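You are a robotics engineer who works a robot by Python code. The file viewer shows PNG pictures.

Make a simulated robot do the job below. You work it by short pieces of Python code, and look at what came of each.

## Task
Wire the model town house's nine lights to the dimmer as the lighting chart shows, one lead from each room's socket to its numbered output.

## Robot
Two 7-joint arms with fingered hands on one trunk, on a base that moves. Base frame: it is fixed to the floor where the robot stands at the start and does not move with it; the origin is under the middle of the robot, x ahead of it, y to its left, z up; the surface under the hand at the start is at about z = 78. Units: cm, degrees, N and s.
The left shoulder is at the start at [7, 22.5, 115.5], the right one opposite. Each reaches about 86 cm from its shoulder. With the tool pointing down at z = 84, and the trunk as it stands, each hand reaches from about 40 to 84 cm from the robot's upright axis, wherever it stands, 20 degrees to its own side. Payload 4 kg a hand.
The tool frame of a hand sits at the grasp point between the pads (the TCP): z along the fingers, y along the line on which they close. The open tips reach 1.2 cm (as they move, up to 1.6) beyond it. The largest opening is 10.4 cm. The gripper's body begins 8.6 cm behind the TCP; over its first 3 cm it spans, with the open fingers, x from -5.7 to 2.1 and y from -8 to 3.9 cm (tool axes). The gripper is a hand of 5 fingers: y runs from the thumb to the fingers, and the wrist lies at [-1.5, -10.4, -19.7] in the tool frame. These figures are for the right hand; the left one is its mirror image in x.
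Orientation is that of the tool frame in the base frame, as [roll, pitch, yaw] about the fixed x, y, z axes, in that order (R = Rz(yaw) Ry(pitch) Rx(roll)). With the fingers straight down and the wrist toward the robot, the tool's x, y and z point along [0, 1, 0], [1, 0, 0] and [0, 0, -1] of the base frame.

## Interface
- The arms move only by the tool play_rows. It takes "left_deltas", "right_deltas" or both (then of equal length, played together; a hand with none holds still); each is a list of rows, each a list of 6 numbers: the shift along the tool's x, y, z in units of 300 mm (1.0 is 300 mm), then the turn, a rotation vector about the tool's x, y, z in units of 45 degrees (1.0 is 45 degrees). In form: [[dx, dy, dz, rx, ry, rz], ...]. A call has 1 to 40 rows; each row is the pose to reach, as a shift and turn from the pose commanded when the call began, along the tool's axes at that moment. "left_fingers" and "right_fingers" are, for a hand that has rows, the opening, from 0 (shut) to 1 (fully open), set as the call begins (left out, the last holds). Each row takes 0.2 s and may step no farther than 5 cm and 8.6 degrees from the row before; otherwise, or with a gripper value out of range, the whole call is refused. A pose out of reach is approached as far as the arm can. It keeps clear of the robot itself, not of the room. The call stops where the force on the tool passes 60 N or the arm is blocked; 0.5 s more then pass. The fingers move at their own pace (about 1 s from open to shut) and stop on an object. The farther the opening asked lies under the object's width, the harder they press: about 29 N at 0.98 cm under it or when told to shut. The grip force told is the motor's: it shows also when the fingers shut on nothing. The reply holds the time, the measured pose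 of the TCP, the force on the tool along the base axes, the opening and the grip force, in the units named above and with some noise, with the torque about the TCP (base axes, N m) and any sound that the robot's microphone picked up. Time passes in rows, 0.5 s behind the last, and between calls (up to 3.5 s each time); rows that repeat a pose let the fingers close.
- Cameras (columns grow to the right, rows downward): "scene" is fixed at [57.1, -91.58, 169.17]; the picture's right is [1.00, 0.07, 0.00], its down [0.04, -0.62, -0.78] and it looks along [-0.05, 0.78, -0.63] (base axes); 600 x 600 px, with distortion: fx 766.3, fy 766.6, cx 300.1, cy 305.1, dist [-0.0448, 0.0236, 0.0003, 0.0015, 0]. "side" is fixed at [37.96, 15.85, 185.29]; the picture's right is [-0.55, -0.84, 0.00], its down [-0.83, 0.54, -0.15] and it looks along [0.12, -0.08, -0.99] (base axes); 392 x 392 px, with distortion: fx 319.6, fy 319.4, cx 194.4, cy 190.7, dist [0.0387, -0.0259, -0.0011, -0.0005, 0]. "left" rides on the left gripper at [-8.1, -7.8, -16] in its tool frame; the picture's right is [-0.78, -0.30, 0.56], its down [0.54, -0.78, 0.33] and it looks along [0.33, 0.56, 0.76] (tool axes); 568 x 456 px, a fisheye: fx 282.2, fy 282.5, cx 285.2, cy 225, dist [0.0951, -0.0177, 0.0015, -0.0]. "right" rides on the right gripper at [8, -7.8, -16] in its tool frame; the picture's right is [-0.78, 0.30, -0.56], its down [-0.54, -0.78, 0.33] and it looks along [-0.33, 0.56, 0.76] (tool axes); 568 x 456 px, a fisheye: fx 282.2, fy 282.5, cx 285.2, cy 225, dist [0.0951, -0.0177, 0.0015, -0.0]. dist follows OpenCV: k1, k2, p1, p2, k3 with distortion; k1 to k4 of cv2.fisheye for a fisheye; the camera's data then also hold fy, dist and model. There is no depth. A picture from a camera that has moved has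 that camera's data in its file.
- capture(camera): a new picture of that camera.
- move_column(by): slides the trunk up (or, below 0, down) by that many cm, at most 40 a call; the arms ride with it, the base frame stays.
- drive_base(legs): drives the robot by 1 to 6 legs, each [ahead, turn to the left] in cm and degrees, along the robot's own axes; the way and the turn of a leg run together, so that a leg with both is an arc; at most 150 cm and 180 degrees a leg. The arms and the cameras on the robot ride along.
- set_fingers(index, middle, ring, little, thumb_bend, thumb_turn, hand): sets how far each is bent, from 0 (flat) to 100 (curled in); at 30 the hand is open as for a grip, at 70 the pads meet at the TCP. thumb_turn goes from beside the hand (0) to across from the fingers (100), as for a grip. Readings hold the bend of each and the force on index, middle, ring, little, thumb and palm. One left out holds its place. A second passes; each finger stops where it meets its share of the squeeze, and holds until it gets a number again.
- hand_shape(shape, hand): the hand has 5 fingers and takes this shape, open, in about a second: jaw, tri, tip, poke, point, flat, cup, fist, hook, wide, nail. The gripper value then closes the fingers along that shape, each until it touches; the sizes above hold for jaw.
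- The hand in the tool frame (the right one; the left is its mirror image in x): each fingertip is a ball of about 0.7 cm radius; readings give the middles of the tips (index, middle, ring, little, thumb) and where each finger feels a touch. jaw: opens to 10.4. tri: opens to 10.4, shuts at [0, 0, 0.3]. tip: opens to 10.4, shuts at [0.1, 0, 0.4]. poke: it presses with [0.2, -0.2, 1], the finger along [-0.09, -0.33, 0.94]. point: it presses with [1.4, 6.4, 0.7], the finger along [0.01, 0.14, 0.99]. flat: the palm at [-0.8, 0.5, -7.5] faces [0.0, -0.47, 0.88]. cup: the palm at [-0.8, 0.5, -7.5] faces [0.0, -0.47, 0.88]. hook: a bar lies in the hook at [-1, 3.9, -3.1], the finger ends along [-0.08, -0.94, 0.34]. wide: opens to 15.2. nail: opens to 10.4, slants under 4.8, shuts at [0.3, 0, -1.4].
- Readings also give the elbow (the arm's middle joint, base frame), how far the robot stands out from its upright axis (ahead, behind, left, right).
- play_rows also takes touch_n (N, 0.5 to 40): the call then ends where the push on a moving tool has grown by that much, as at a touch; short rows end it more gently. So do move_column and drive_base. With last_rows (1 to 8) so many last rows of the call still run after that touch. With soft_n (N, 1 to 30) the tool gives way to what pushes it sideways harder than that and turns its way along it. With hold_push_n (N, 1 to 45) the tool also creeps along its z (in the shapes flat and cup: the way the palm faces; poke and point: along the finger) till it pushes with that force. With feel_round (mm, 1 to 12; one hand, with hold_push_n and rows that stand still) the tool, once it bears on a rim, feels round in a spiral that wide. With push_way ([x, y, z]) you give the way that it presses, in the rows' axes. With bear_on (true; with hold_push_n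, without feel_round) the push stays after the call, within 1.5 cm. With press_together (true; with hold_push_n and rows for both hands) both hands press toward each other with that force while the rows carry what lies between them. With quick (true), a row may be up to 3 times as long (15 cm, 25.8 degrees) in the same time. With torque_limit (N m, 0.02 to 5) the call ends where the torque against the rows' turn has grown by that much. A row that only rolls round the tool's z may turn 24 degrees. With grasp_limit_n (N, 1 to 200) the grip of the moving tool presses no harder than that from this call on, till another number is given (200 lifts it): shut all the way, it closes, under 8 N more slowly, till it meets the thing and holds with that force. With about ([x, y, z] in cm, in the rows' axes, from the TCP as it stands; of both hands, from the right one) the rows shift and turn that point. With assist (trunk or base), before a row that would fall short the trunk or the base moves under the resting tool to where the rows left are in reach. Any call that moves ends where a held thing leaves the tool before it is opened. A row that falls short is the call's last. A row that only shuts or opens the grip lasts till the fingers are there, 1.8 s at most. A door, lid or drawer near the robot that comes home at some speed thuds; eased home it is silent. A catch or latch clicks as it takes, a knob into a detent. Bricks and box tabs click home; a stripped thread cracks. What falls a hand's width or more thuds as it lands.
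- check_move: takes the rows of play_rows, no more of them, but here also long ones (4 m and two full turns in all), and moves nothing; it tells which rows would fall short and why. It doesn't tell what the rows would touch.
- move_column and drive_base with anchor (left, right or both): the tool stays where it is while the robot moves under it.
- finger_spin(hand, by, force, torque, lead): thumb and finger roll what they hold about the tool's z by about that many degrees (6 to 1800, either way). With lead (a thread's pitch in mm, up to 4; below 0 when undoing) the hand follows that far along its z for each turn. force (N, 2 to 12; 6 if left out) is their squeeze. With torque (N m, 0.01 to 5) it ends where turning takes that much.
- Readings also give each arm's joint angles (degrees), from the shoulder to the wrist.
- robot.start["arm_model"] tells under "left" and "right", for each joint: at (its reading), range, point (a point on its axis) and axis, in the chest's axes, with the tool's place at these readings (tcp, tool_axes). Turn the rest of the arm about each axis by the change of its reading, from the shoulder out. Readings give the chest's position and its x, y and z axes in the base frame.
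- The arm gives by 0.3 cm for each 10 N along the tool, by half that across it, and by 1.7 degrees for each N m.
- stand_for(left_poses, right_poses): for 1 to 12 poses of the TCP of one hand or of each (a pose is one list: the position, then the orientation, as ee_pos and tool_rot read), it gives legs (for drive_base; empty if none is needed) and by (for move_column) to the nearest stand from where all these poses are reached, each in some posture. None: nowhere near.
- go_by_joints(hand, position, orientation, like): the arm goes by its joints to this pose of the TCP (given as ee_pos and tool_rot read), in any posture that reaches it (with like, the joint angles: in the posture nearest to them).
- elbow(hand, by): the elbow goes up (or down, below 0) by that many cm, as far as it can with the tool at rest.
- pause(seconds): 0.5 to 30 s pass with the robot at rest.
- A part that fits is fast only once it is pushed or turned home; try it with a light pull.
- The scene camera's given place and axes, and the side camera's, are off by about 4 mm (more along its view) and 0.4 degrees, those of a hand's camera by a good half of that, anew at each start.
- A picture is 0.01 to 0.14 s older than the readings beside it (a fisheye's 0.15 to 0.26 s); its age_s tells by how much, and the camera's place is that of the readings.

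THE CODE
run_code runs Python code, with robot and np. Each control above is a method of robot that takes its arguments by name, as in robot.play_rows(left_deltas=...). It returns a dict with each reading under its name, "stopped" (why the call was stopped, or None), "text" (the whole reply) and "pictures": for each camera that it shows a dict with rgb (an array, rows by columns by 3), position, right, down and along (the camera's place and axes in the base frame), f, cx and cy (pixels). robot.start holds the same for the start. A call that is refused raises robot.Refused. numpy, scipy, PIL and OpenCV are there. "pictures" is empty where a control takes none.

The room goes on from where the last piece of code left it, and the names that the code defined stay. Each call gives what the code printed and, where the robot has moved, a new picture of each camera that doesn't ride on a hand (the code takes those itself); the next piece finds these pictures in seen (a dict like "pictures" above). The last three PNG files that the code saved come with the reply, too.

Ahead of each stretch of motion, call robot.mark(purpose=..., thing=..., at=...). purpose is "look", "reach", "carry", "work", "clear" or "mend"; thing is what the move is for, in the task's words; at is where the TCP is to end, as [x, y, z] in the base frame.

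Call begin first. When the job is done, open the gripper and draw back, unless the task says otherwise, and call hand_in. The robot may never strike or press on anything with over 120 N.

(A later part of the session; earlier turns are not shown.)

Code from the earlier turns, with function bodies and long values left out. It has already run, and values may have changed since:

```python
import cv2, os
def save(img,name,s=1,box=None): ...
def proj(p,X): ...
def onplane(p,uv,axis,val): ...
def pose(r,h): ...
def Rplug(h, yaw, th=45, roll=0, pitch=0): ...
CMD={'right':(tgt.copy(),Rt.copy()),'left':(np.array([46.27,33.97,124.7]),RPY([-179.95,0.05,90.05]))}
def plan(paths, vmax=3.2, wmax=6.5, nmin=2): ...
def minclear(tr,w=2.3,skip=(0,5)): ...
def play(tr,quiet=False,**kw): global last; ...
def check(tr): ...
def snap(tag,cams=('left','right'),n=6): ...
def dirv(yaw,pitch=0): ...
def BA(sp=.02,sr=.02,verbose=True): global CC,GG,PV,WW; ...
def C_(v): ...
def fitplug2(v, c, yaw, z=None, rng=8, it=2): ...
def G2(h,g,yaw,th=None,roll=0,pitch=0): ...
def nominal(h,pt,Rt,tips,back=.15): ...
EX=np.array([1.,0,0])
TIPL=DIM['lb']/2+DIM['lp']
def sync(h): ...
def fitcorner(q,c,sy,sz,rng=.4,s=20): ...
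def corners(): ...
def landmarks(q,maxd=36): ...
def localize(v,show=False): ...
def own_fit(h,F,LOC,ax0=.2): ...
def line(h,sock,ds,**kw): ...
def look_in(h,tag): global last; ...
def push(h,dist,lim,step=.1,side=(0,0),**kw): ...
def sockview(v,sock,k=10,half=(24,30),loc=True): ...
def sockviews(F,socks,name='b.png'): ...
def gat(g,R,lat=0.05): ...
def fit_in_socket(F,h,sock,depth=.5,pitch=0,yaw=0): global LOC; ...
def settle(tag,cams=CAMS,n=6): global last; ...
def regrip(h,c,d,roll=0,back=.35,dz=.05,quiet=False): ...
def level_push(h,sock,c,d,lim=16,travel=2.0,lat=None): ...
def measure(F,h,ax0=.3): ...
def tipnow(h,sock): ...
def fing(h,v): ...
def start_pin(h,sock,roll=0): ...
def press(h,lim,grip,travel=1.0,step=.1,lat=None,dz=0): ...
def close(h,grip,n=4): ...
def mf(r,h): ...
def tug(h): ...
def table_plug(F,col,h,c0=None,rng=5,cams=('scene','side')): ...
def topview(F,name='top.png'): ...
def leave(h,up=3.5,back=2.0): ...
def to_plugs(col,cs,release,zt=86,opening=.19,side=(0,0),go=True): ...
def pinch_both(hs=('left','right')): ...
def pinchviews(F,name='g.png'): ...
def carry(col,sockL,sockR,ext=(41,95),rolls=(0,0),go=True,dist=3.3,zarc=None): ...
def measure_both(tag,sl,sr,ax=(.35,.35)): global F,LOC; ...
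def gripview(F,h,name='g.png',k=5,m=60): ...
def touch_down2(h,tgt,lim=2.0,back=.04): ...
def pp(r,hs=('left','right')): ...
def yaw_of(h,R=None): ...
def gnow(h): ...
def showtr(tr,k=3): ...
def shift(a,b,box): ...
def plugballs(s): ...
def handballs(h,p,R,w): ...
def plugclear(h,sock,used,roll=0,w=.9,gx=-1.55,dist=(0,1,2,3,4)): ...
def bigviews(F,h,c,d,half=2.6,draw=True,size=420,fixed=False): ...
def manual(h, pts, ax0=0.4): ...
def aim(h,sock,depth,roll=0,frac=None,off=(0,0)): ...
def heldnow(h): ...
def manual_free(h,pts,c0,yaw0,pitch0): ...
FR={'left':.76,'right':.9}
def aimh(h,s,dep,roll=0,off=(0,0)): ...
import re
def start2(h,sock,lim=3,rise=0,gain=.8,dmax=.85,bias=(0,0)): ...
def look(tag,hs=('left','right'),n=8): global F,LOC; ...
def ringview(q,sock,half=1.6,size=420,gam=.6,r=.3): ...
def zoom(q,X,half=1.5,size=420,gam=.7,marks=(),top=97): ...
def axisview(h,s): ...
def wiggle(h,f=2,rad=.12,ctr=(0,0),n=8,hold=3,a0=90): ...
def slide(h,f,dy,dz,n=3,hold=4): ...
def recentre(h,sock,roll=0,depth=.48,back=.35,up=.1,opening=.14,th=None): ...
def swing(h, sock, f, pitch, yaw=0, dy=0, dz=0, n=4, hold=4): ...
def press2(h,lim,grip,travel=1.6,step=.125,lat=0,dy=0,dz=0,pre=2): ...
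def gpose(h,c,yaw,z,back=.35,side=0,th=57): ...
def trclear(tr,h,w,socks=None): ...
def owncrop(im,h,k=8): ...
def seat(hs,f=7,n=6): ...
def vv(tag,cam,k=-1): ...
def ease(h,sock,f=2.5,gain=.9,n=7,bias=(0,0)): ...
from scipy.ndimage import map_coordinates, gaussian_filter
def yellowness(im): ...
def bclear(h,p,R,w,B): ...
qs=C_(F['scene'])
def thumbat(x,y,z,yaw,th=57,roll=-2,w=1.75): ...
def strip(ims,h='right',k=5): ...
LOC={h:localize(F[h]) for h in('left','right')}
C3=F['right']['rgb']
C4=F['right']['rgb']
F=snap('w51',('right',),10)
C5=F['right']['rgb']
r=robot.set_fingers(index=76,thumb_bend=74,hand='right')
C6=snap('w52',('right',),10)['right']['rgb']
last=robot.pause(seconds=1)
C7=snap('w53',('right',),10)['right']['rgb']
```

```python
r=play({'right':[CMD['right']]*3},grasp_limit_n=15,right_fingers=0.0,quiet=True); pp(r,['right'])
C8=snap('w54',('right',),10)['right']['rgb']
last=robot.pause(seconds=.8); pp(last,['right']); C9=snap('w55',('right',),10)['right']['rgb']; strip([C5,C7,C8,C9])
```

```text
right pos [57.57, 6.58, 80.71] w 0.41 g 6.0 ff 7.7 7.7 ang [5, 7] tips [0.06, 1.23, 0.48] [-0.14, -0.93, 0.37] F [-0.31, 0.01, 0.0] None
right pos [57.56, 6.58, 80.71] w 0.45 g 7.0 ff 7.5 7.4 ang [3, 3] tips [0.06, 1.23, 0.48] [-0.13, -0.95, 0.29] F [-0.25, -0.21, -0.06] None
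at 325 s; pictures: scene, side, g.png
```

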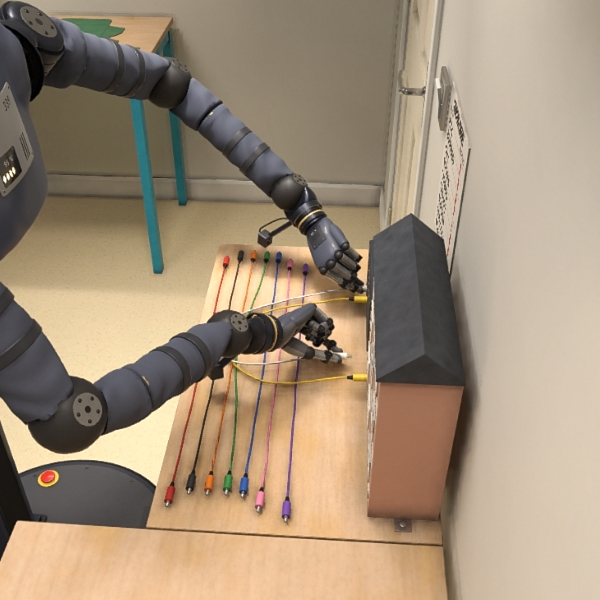

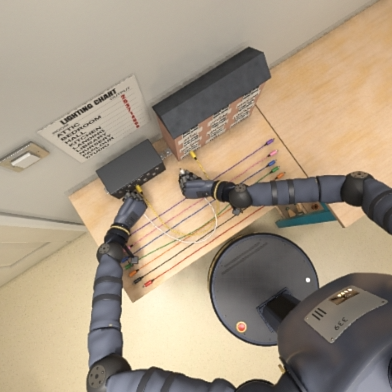

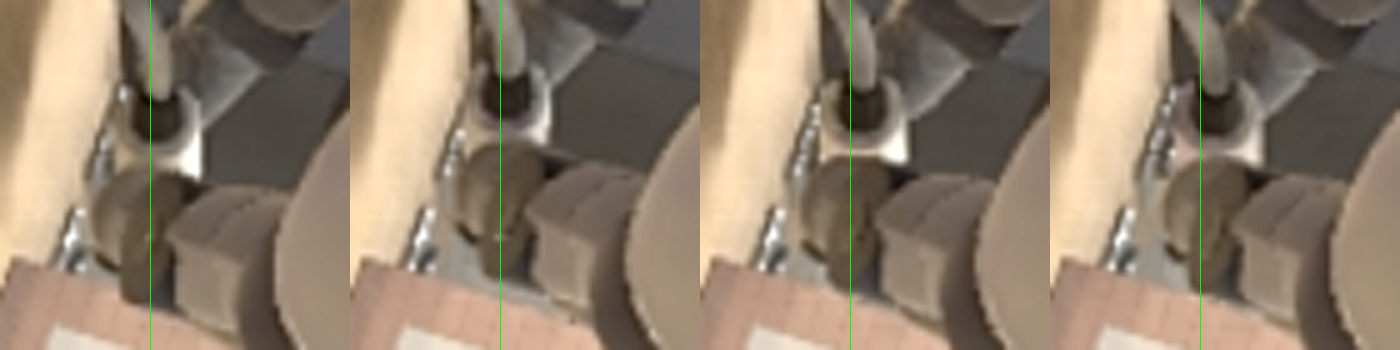

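```python
F=snap('w56',('right',),6); LOC['right']=localize(F['right']); sync('right')
g0=gnow('right'); eR=WW['NURSERY']+[-3.1,-.1,.2]
tr=plan({'right':[G2('right',g0+[-.1,-.5,4.0],-3),G2('right',eR+[-1,1.0,-1.2],0),G2('right',eR,0)]},vmax=1.8); tr['right'].append(tr['right'][-1])
print(len(tr['right']),check(tr),minclear(tr,.7),trclear(tr,'right',.7,['KITCHEN'])); r=play(tr); pp(r,['right'])
F=settle('w57',n=10); LOC={h:localize(F[h],True) for h in('left','right')}; pp(last,['right'])
q,pt,Rt=LOC['right']; c0,d0=nominal('right',pt,Rt,F['right']['tips'],.35)
save(np.vstack([bigviews(F,'right',c0,d0,draw=False),bigviews(F,'right',c0,d0)]),'c.png'); print(pt.round(2),CMD['right'][0].round(2)); strip([C9,F['right']['rgb']])
```

```text
10 every row is in reach {'right': {'house': (3.72, 1, 8), 'table': (3.34, 1, 0)}} (3.29, 'KITCHEN', 'cable', 0)
t 327.5 stopped: None
  right [59.61  0.57 90.31] err [0.01 0.04 0.17] [-0.3 -0.  -0.1] F [-0.5, -0.1, 0.3] T [-0.01, 0.01, 0.0] w 0.47 g 7.0 ff 7.4 7.2 tips [0.06, 1.23, 0.48] [-0.38, -0.89, 0.26] q [ 47  29 -79  95   3 -28 -14]
  > right joints allow a turn about the tool's z of: [50.0, -140.0]
right pos [59.61, 0.57, 90.31] w 0.47 g 7.0 ff 7.4 7.2 ang [-4, 13] tips [0.06, 1.23, 0.48] [-0.38, -0.89, 0.26] F [-0.5, -0.1, 0.3] None
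  localize left [ 0.07 -0.02 -0.08  0.06  0.    0.  ] 6 pts, median err 0.4 max 0.9
  localize right [-0.09  0.   -0.04 -0.08 -0.03  0.04] 19 pts, median err 0.22 max 0.9
right pos [59.61, 0.56, 90.29] w 0.47 g 7.1 ff 7.4 7.3 ang [-2, 23] tips [0.06, 1.23, 0.48] [-0.38, -0.89, 0.26] F [0.15, 0.0, -0.14] None
[59.6   0.53 90.22] [59.6   0.53 90.14]
at 328 s; pictures: scene, side, c.png, g.png
```

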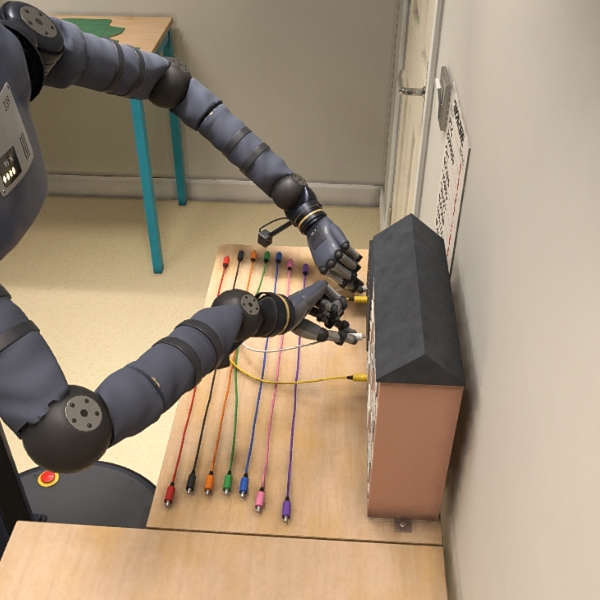

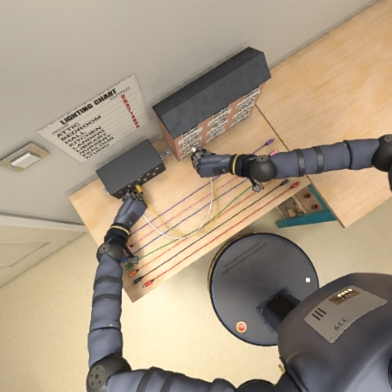

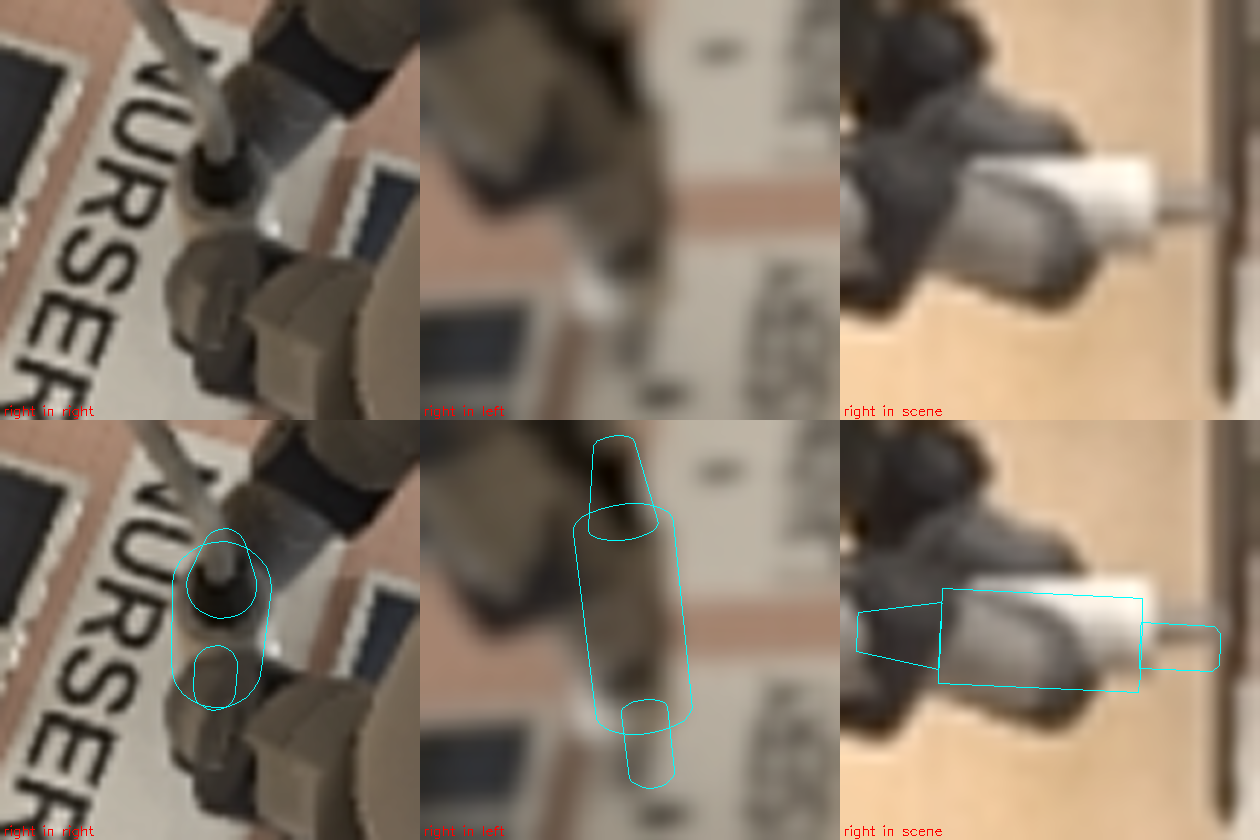

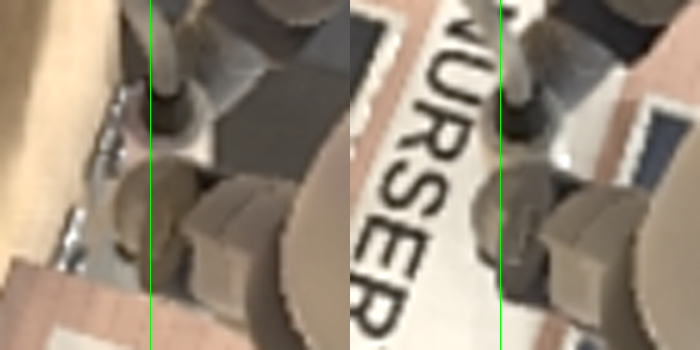

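```python
cr,dr=manual('right',[('right',-1.2,221,183,3),('right',1.2,236,238,6),('left',2.15,632,366,10),('scene',2.15,1230,207,7),('scene',1.2,1155,205,6)],.45)
print(tipnow('right','NURSERY')); sync('right'); FR['right']=1.0
robot.mark(purpose='work',thing='the white plug into the nursery socket',at=list(aim('right','NURSERY',.95)[0]))
tg=aimh('right','NURSERY',-.25); tr=plan({'right':[tg]},vmax=.3,wmax=3); tr['right'].append(tg)
r=play(tr); look('w58',('right',)); print(LOC['right'][1].round(2),tipnow('right','NURSERY')); pp(last,['right']); save(axisview('right','NURSERY'),'d.png')
```

```text
right x [ 0.03 -0.    0.11  6.23  3.04] res [ 0.1 -0.3 -0.7  1.   0.1  1.2 -0.  -0.6 -0.7  0.4  0.1 -0.   0.7  1.2  0.3] c [60.37  0.71 89.95] d [0.993 0.104 0.053]
[-0.5   0.31  0.32]
t 329.2 stopped: None
  right [59.89  0.55 90.08] err [0.05 0.02 0.03] [-0.  -0.3  0. ] F [0.0, -0.3, -0.1] T [-0.01, -0.03, -0.01] w 0.47 g 6.8 ff 7.4 7.2 tips [0.06, 1.23, 0.48] [-0.38, -0.89, 0.26] q [ 46  27 -78  95   2 -35 -10]
  > right joints allow a turn about the tool's z of: [50.0, -160.0]
[59.87  0.46 90.07] [-0.21 -0.07  0.03]
right pos [59.9, 0.55, 90.1] w 0.47 g 6.6 ff 7.5 7.2 ang [-14, 14] tips [0.06, 1.23, 0.48] [-0.38, -0.89, 0.26] F [0.02, -0.11, -0.55] None
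px per cm [106, 97, 95]
at 330 s; pictures: scene, side, c.png, d.png
```

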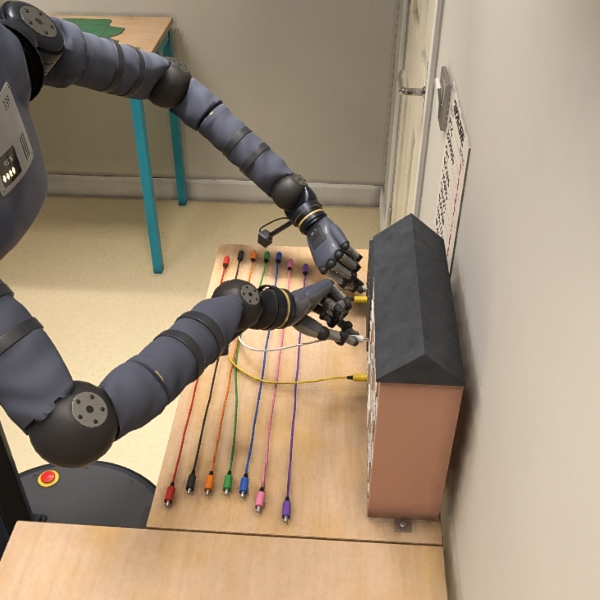

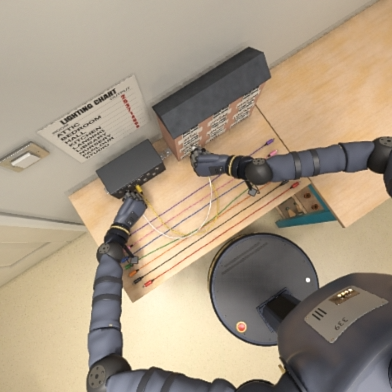

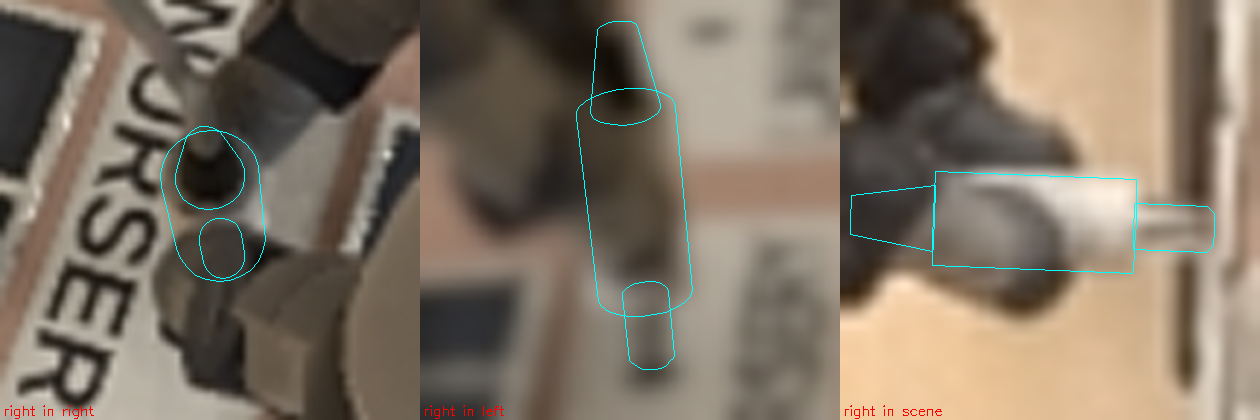

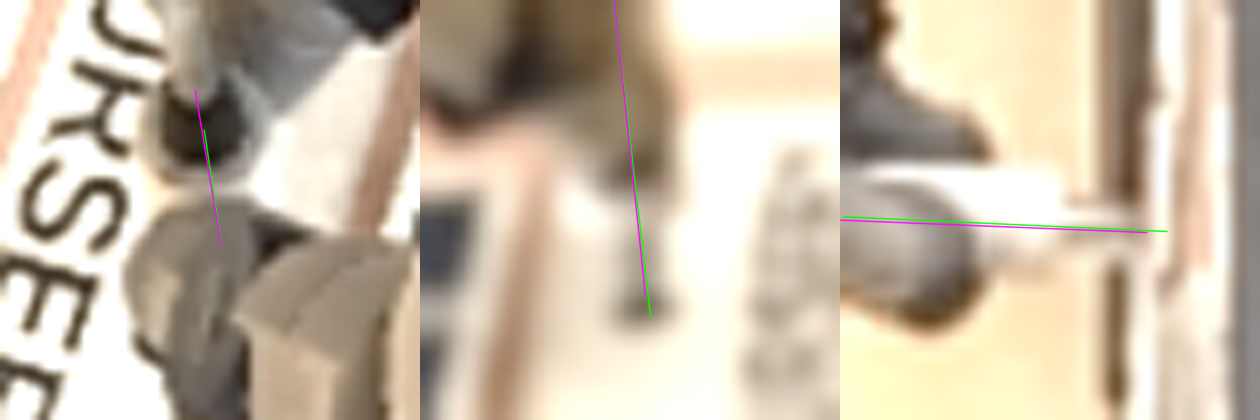

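```python
def start3(h,sock,lim=2,gain=.6,dmax=.62,step=.07,bias=(0,0)):
    t0=tipnow(h,sock); x0=pose(last,h)[0]; p0,R=CMD[h]; rowsd=[d for d in(-.8,-.5,-.3,-.15) if d>t0[0]+.04]+[d for d in np.arange(0,dmax+.01,step) if d>t0[0]]
    cor=-np.array([0,t0[1]-bias[0],t0[2]-bias[1]])*gain
    tr={h:[(p0+cor+[d-t0[0],0,0],R) for d in rowsd]}
    r=play(tr,touch_n=lim,quiet=True); m=re.search(r'row (\d+)',r['stopped'] or ''); k=int(m.group(1))-1 if m else len(rowsd)-1
    mv=pose(r,h)[0]-x0; dep=t0[0]+mv[0]
    if m: CMD[h]=(np.r_[p0[0]+mv[0]+.04,tr[h][k][0][1:]],R)
    print(h,'start: row depth',round(rowsd[k],2),'depth by reading',round(dep,2),'moved',mv.round(2),'F',r[h+'_wrist_force'],'ff',r[h+'_finger forces'][0],r[h+'_finger forces'][4],'tips',r[h+'_fingertips'][0],r[h+'_fingertips'][4],r['stopped'] and r['stopped'][30:75]); return rowsd[k],dep
def inview2(tag,h,s,depth=.49):
    global F,LOC
    F=settle(tag,n=10); LOC={k:localize(F[k]) for k in('left','right')}; pp(last,[h]); print('tip by rigid model',tipnow(h,s))
    c=WW[s]+[depth-TIPL,0,0]; save(np.vstack([bigviews(F,h,c,EX,draw=False),bigviews(F,h,c,EX)]),'c.png')
start3('right','NURSERY'); inview2('w59','right','NURSERY')
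```

```text
right start: row depth 0.28 depth by reading 0.18 moved [ 0.39  0.01 -0.11] F [-0.2, -0.5, 0.3] ff 8.2 8.5 tips [0.06, 1.23, 0.48] [-0.4, -0.86, 0.26]  the force on the tool changed by as much as 
right pos [60.28, 0.54, 89.99] w 0.63 g 6.7 ff 7.2 7.6 ang [-13, 34] tips [0.04, 1.14, 0.45] [-0.45, -0.75, 0.15] F [0.33, -0.45, -0.13] None
tip by rigid model [ 0.17  0.01 -0.01]
at 332 s; pictures: scene, side, c.png
```

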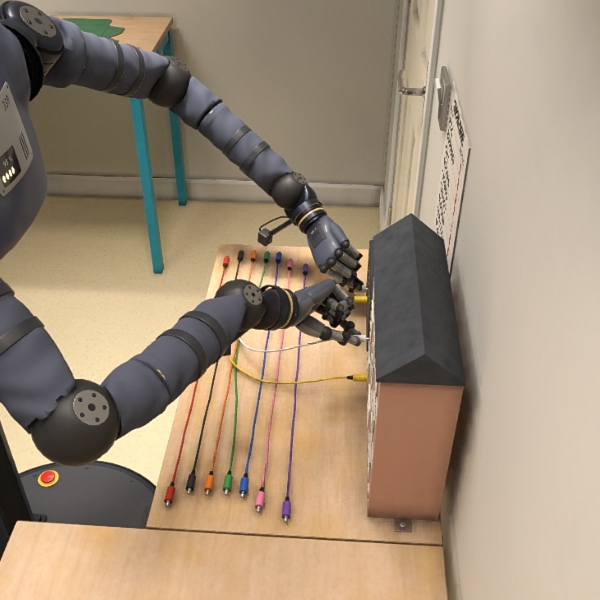

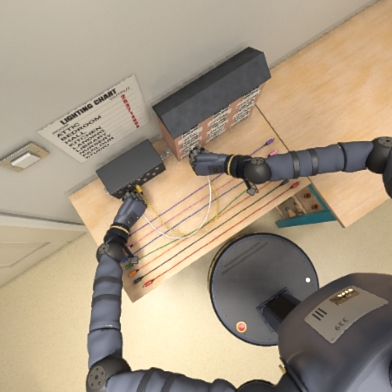

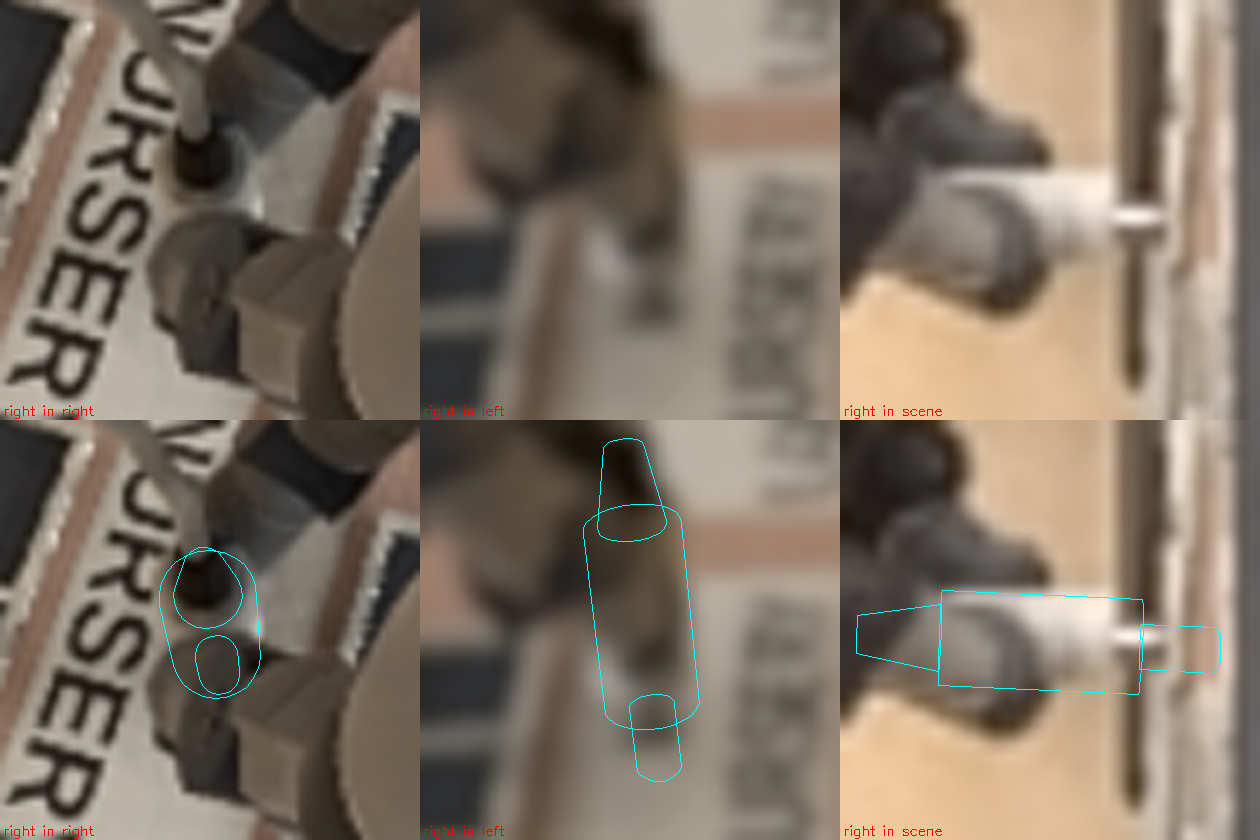

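```python
r=wiggle('right',1.7,.14,(0.0,.03),n=8,hold=2,a0=270); inview2('w60','right','NURSERY')
```

```text
right wiggle moved [0.06 0.06 0.13] F [-2.1, 0.5, 0.3] ff 7.2 7.7 tips [0.06, 1.31, 0.53] [-0.44, -0.74, 0.29] []
right pos [60.38, 0.59, 90.11] w 0.53 g 7.0 ff 7.4 8.0 ang [9, 19] tips [0.15, 1.16, 0.37] [-0.36, -0.83, 0.19] F [-1.42, -0.06, -0.1] None
tip by rigid model [0.27 0.05 0.08]
at 335 s; pictures: scene, side, c.png
```

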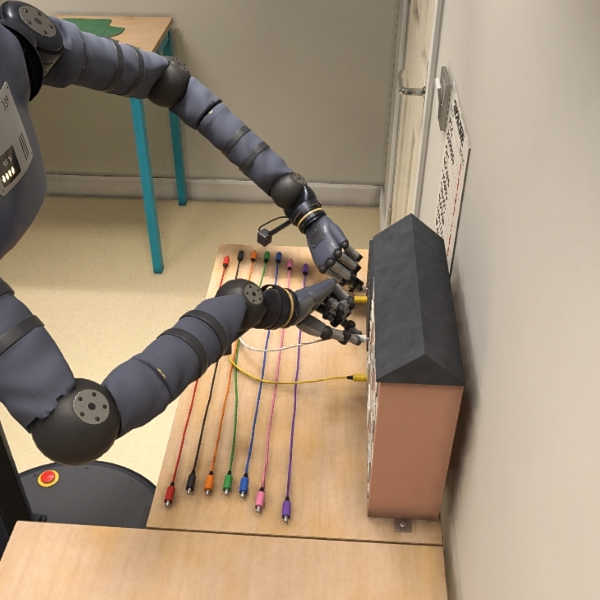

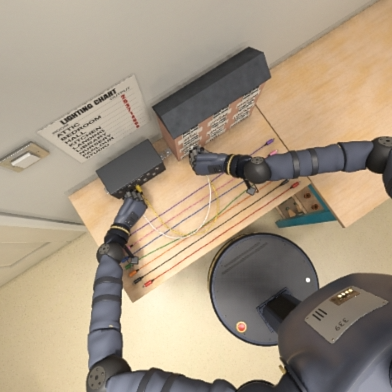

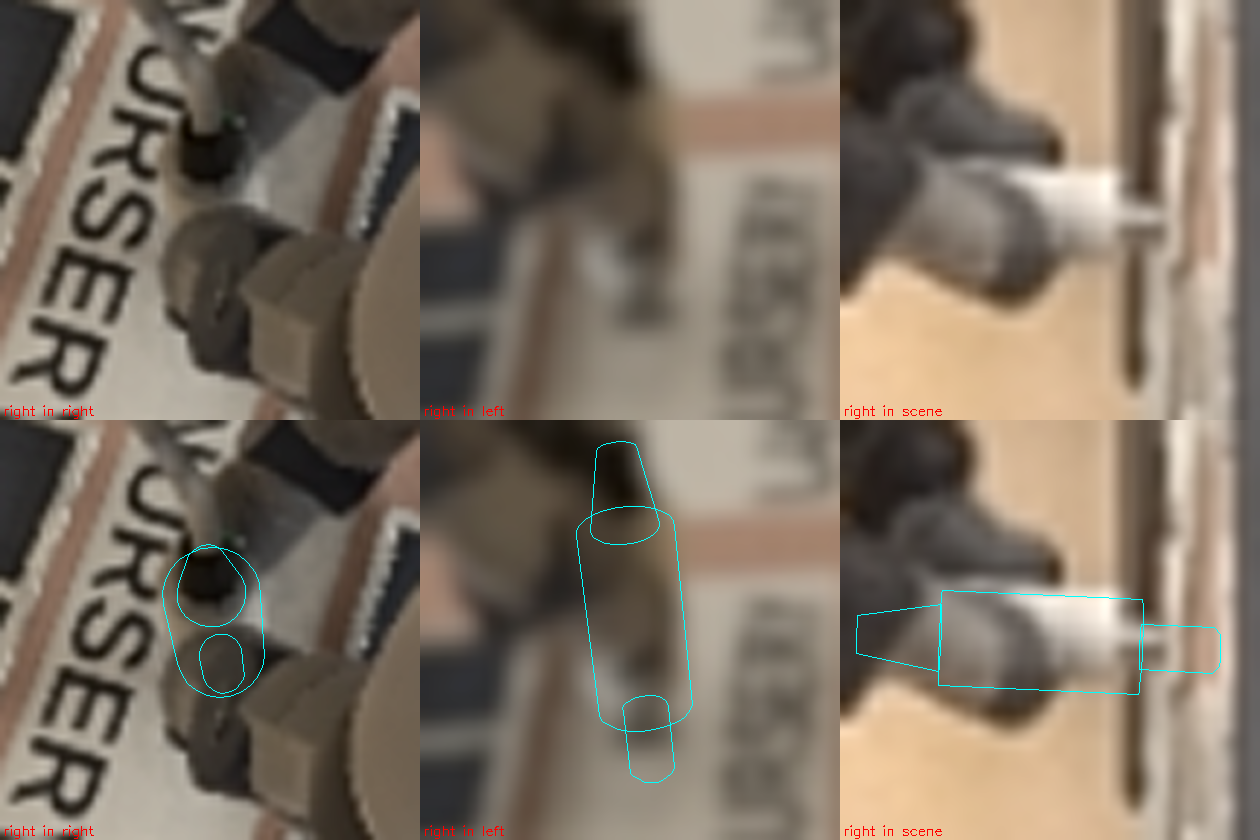

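```python
def squeeze(h,lim,n=3):
    r=play({h:[CMD[h]]*n},grasp_limit_n=lim,quiet=True,**fing(h,0.0)); pp(r,[h]); return r
r=squeeze('right',22)
N=np.mean([r['right_finger forces'][i] for i in(0,4)])
if N>9.5:
    r=slide('right',3.3,-.05,-.1,n=2,hold=4)
inview2('w61','right','NURSERY')
```

```text
right pos [60.4, 0.6, 90.02] w 0.47 g 16.0 ff 10.9 11.6 ang [18, 23] tips [0.12, 1.24, 0.46] [-0.29, -0.78, 0.23] F [-1.57, -0.85, 0.23] None
right slide moved [ 0.18 -0.08  0.05] F [-1.58, -1.21, 0.58] T [0.0, 0.01, 0.04] ff [0.0, 0.0, 0.0, 0.1, 0.0, 0.0] tips [0.32, -0.21, 0.11] [-0.66, 0.21, -0.02] stopped in row 6 (right hand): the held thing left the tool; the commanded pose is now the measured one
right pos [60.57, 0.5, 90.07] w 0.01 g 21.4 ff 0.1 0.1 ang None tips [0.45, -0.88, -0.16] [-0.54, 0.61, -0.14] F [-0.37, 0.0, 0.17] None
tip by rigid model [ 0.49  0.05 -0.13]
at 339 s; pictures: scene, side, c.png
```

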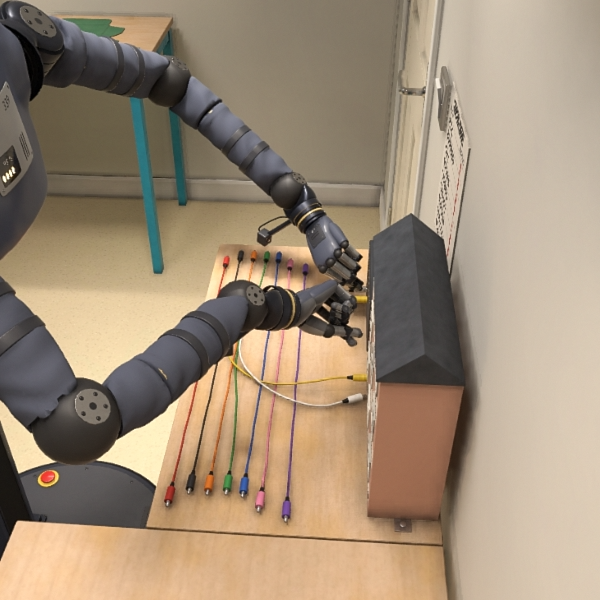

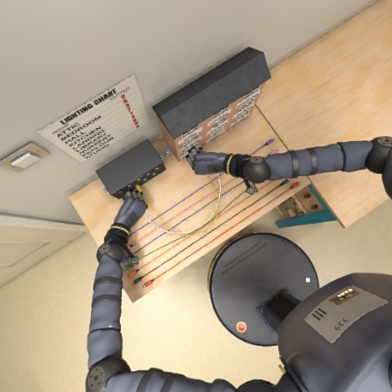

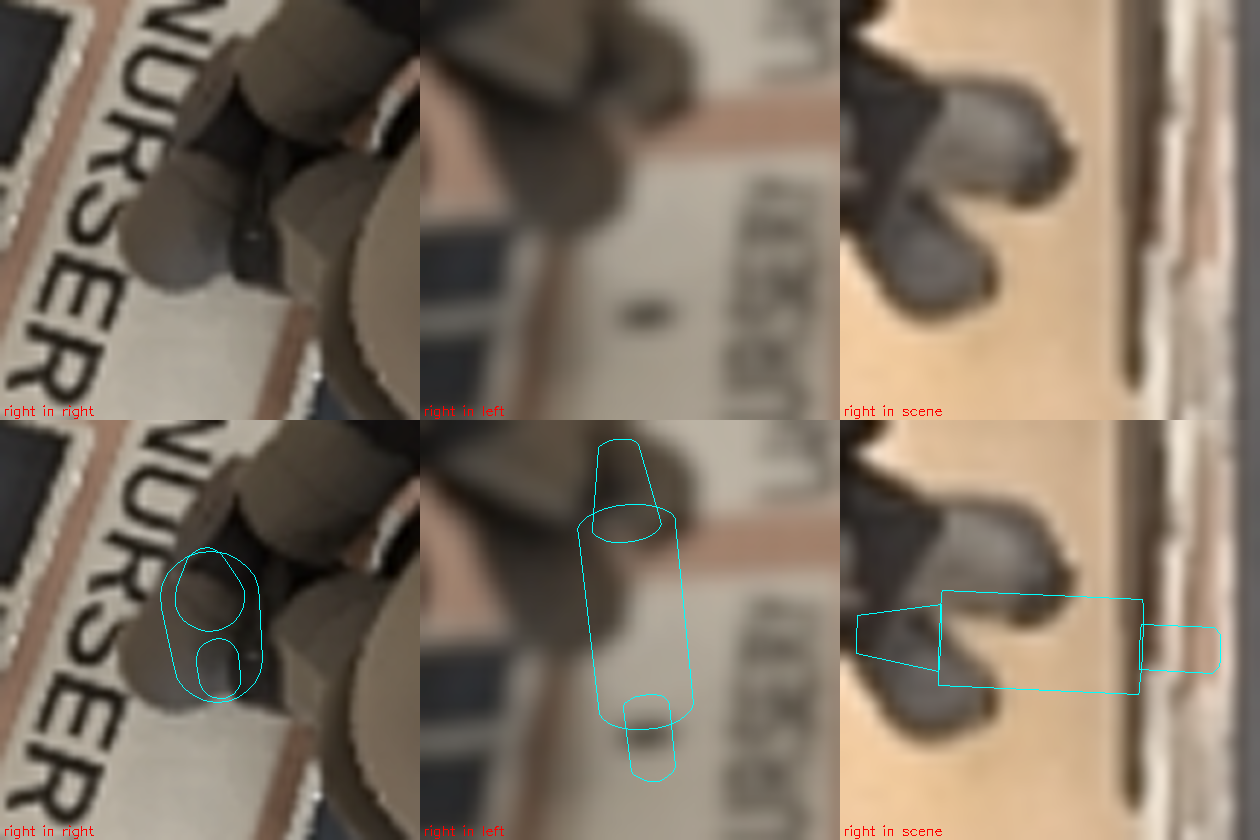

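```python
ims=[]
for t in('k1','k2','k3','k4','k5','k8','k9','k10'):
    im=zoom(C_(vv(t,'scene')),WW['KITCHEN']+[-1.8,0,0],2.8,340,marks=[([WW['KITCHEN'],WW['KITCHEN']+[-4,0,0]],(0,255,0))],top=99)[0]; cv2.putText(im,t,(3,330),0,.6,(255,0,0),2); ims.append(im)
for t in('k1','k2','k3','k4','k5','k8','k9','k10'):
    im=zoom(localize(vv(t,'left'))[0],WW['KITCHEN']+[-1.8,0,0],2.8,340,marks=[([WW['KITCHEN'],WW['KITCHEN']+[-4,0,0]],(0,255,0))],top=99)[0]; cv2.putText(im,t,(3,330),0,.6,(255,0,0),2); ims.append(im)
save(np.vstack([np.hstack(ims[i:i+4]) for i in(0,4,8,12)]),'g.png')
ims=[]
for t in('in1','in2','in3','in4','in5','in6','in7','in8','in9','seat1'):
    im=zoom(C_(vv(t,'scene')),WW[7]+[-1.8,0,0],2.8,280,marks=[([WW[7],WW[7]+[-4,0,0]],(0,255,0))],top=99)[0]; cv2.putText(im,t+str(vv(t,'left')['tips'][4][1]),(3,270),0,.6,(255,0,0),2); ims.append(im)
for t in('in1','in2','in3','in4','in5','in6','in7','in8','in9','seat1'):
    im=zoom(localize(vv(t,'right'))[0],WW[7]+[-1.8,0,0],2.8,280,marks=[([WW[7],WW[7]+[-4,0,0]],(0,255,0))],top=99)[0]; cv2.putText(im,t,(3,270),0,.6,(255,0,0),2); ims.append(im)
save(np.vstack([np.hstack(ims[i:i+5]) for i in(0,5,10,15)]),'h.png')
```

```text
at 339 s; pictures: g.png, h.png
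```

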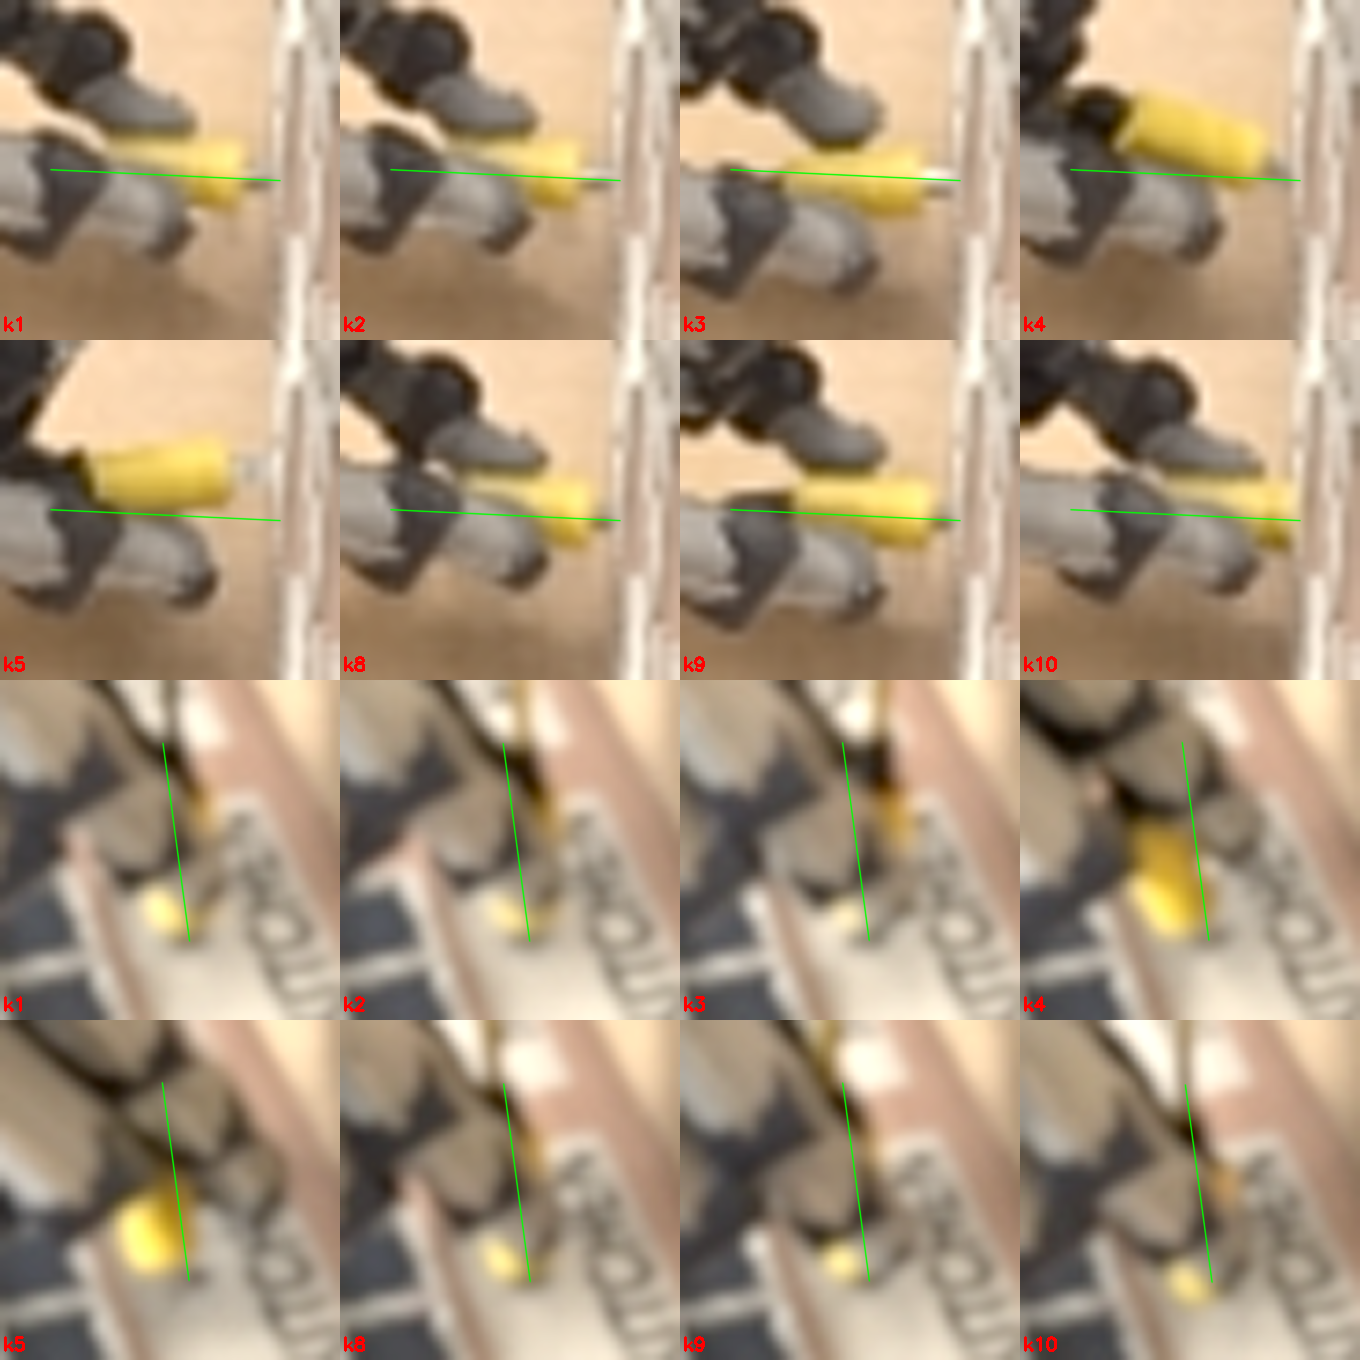

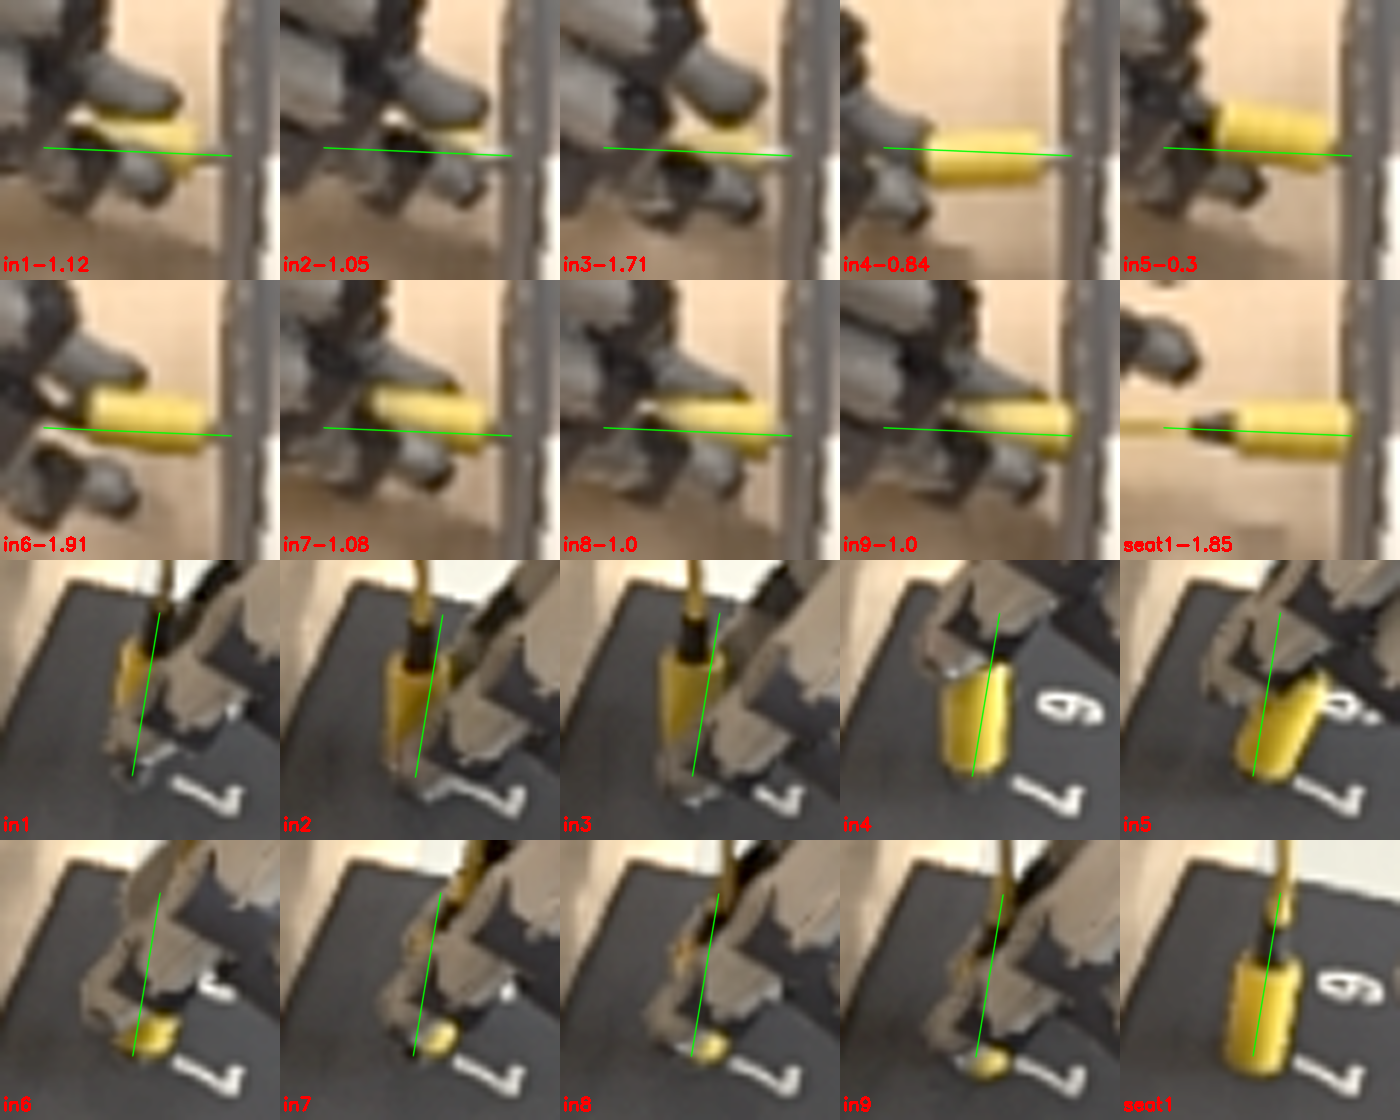

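```python
c0=onplane(C_(F['scene']),np.array([354.5,398.5]),2,78.57); o=fitplug2(F['scene'],c0,25,rng=5); print(c0,o[:3]); cW,yW=o[0],o[1]
save(np.hstack([cv2.resize(F['scene']['rgb'][350:430,290:380],None,fx=7,fy=7,interpolation=cv2.INTER_CUBIC),cv2.resize(o[3],(560,560))]),'s.png')
def fitcable(Q,MM,x0=59.5,x1=46,start=(.63,81.3)):
    out=[]; prev=np.array(start)
    for x in np.arange(x0,x1,-.75):
        yy,zz=np.meshgrid(prev[0]+np.arange(-.5,.51,.05),np.clip(prev[1]+np.arange(-.6,.21,.05),78.15,99)); P=np.c_[0*yy.ravel()+x,yy.ravel(),zz.ravel()]
        sc=sum(map_coordinates(M,proj(q,P)[:,::-1].T,order=1) for q,M in zip(Q,MM)); i=sc.argmax(); prev=P[i,1:]; out.append(P[i])
    return np.array(out)
Q=[LOC['right'][0],LOC['left'][0],C_(F['scene'])]; YC=fitcable(Q,[yellowness(q['rgb']) for q in Q]); print(YC[::2].round(2).tolist())
YB=np.vstack([plugballs('KITCHEN')[:10]]+[np.c_[YC[i]+(YC[i+1]-YC[i])*np.linspace(0,1,3,endpoint=False)[:,None],[.17]*3] for i in range(len(YC)-1)])
print([(yw,bclear('right',*gpose('right',cW,yw,78.97,th=58),1.7,YB)) for yw in(yW-5,yW,yW+5,yW+10)])
```

```text
[61.08396299 -1.56846314 78.57      ] (array([60.88230902, -1.40305792, 78.57      ]), 29, np.float64(0.2574789533557369))
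[[59.5, 0.73, 80.95], [58.0, 0.63, 81.0], [56.5, 0.58, 80.7], [55.0, 0.58, 80.25], [53.5, 0.58, 79.85], [52.0, 0.53, 79.55], [50.5, 0.63, 79.05], [49.0, 0.68, 78.9], [47.5, 0.98, 78.5]]
[(24, (-0.52, array([56.2,  0.6, 80.6]))), (29, (-0.24, array([57.2,  0.6, 80.8]))), (34, (-0.01, array([57. ,  0.6, 80.8]))), (39, (0.28, array([57. ,  0.6, 80.8])))]
at 339 s; pictures: s.png
```

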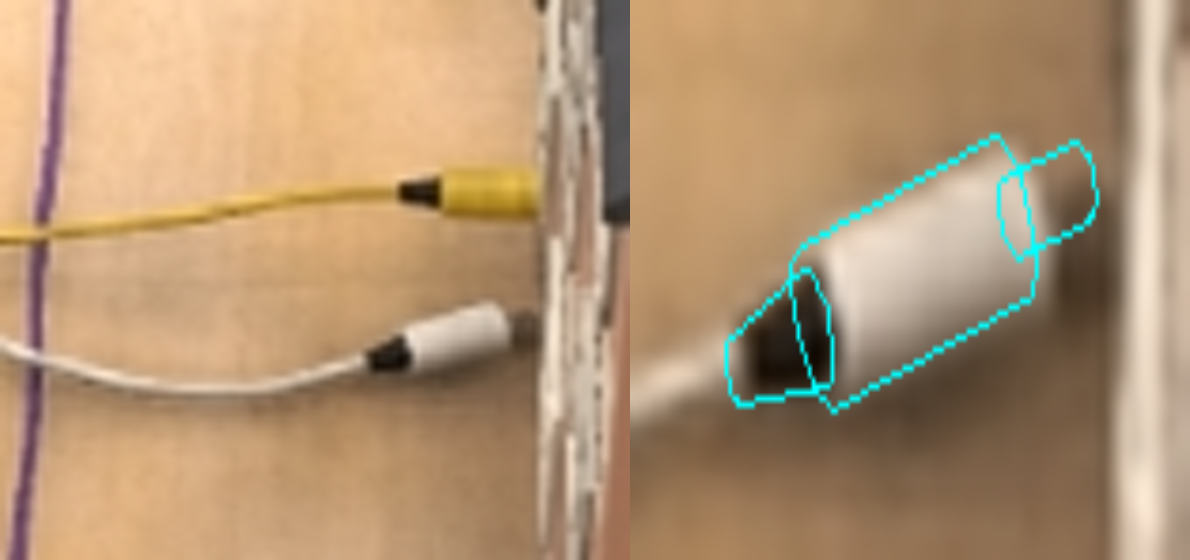

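```python
A_=onplane(qs,np.array([290+368.5/7-.5,350+359.5/7-.5]),2,78.57); B_=onplane(qs,np.array([290+503.5/7-.5,350+323/7-.5]),2,78.57); yW=np.degrees(np.arctan2(*(B_-A_)[[1,0]])); cW=B_-dirv(yW)*1.2; print(cW.round(2),yW,np.linalg.norm(B_-A_))
sync('right'); p,R=CMD['right']; yh=yW+3
g=gpose('right',cW,yh,79.3,th=58)
wp=[(p+[-2,-2.2,-1.5],Rplug('right',8,58)),(g[0]+[-1.3,-1.6,3.2],g[1]),(g[0]+[-.6,-.4,.9],g[1]),g]
tr=plan({'right':wp},vmax=1.8); tr['right'].append(g); print(len(tr['right']),check(tr),minclear(tr,1.8),[bclear('right',p_,R_,1.75,YB)[0] for p_,R_ in tr['right']])
robot.mark(purpose='mend',thing='the house plug of the white lead',at=list(g[0]))
r=play(tr,right_fingers=.175,grasp_limit_n=3.5)
F=settle('w62',n=8); LOC={h:localize(F[h],True) for h in('left','right')}; print(LOC['right'][1].round(2),CMD['right'][0].round(2))
save(np.vstack([bigviews(F,'right',cW,dirv(yW),draw=False),bigviews(F,'right',cW,dirv(yW))]),'c.png')
```

```text
[61.13 -1.32 78.57] 24.20818464313074 3.4560693962922437
11 every row is in reach {'right': {'house': (1.83, 6, 9), 'table': (0.99, 1, 9)}} [6.94, 6.61, 6.12, 5.17, 3.71, 2.33, 1.51, 0.5, -0.15, -0.44, -0.44]
t 341.5 stopped: None
  right [60.64 -1.58 79.3 ] err [ 0.14 -0.03  0.  ] [ 0.1 -0.1  0.2] F [0.1, 0.5, 0.6] T [0.0, 0.0, 0.02] w 1.78 g 0.0 ff 0.0 0.1 tips [-0.04, 1.53, 0.35] [-0.06, -1.68, 0.32] q [  58   24 -104   60   10   24  -17]
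  > right joints allow a turn about the tool's z of: [150.0, -50.0]
  localize left [ 0.06  0.05 -0.08  0.03 -0.01 -0.01] 7 pts, median err 0.21 max 0.7
  localize right [-0.05  0.05 -0.05 -0.02  0.    0.01] 3 pts, median err 0.33 max 0.7
[60.59 -1.65 79.32] [60.5  -1.55 79.3 ]
at 342 s; pictures: scene, side, c.png
```

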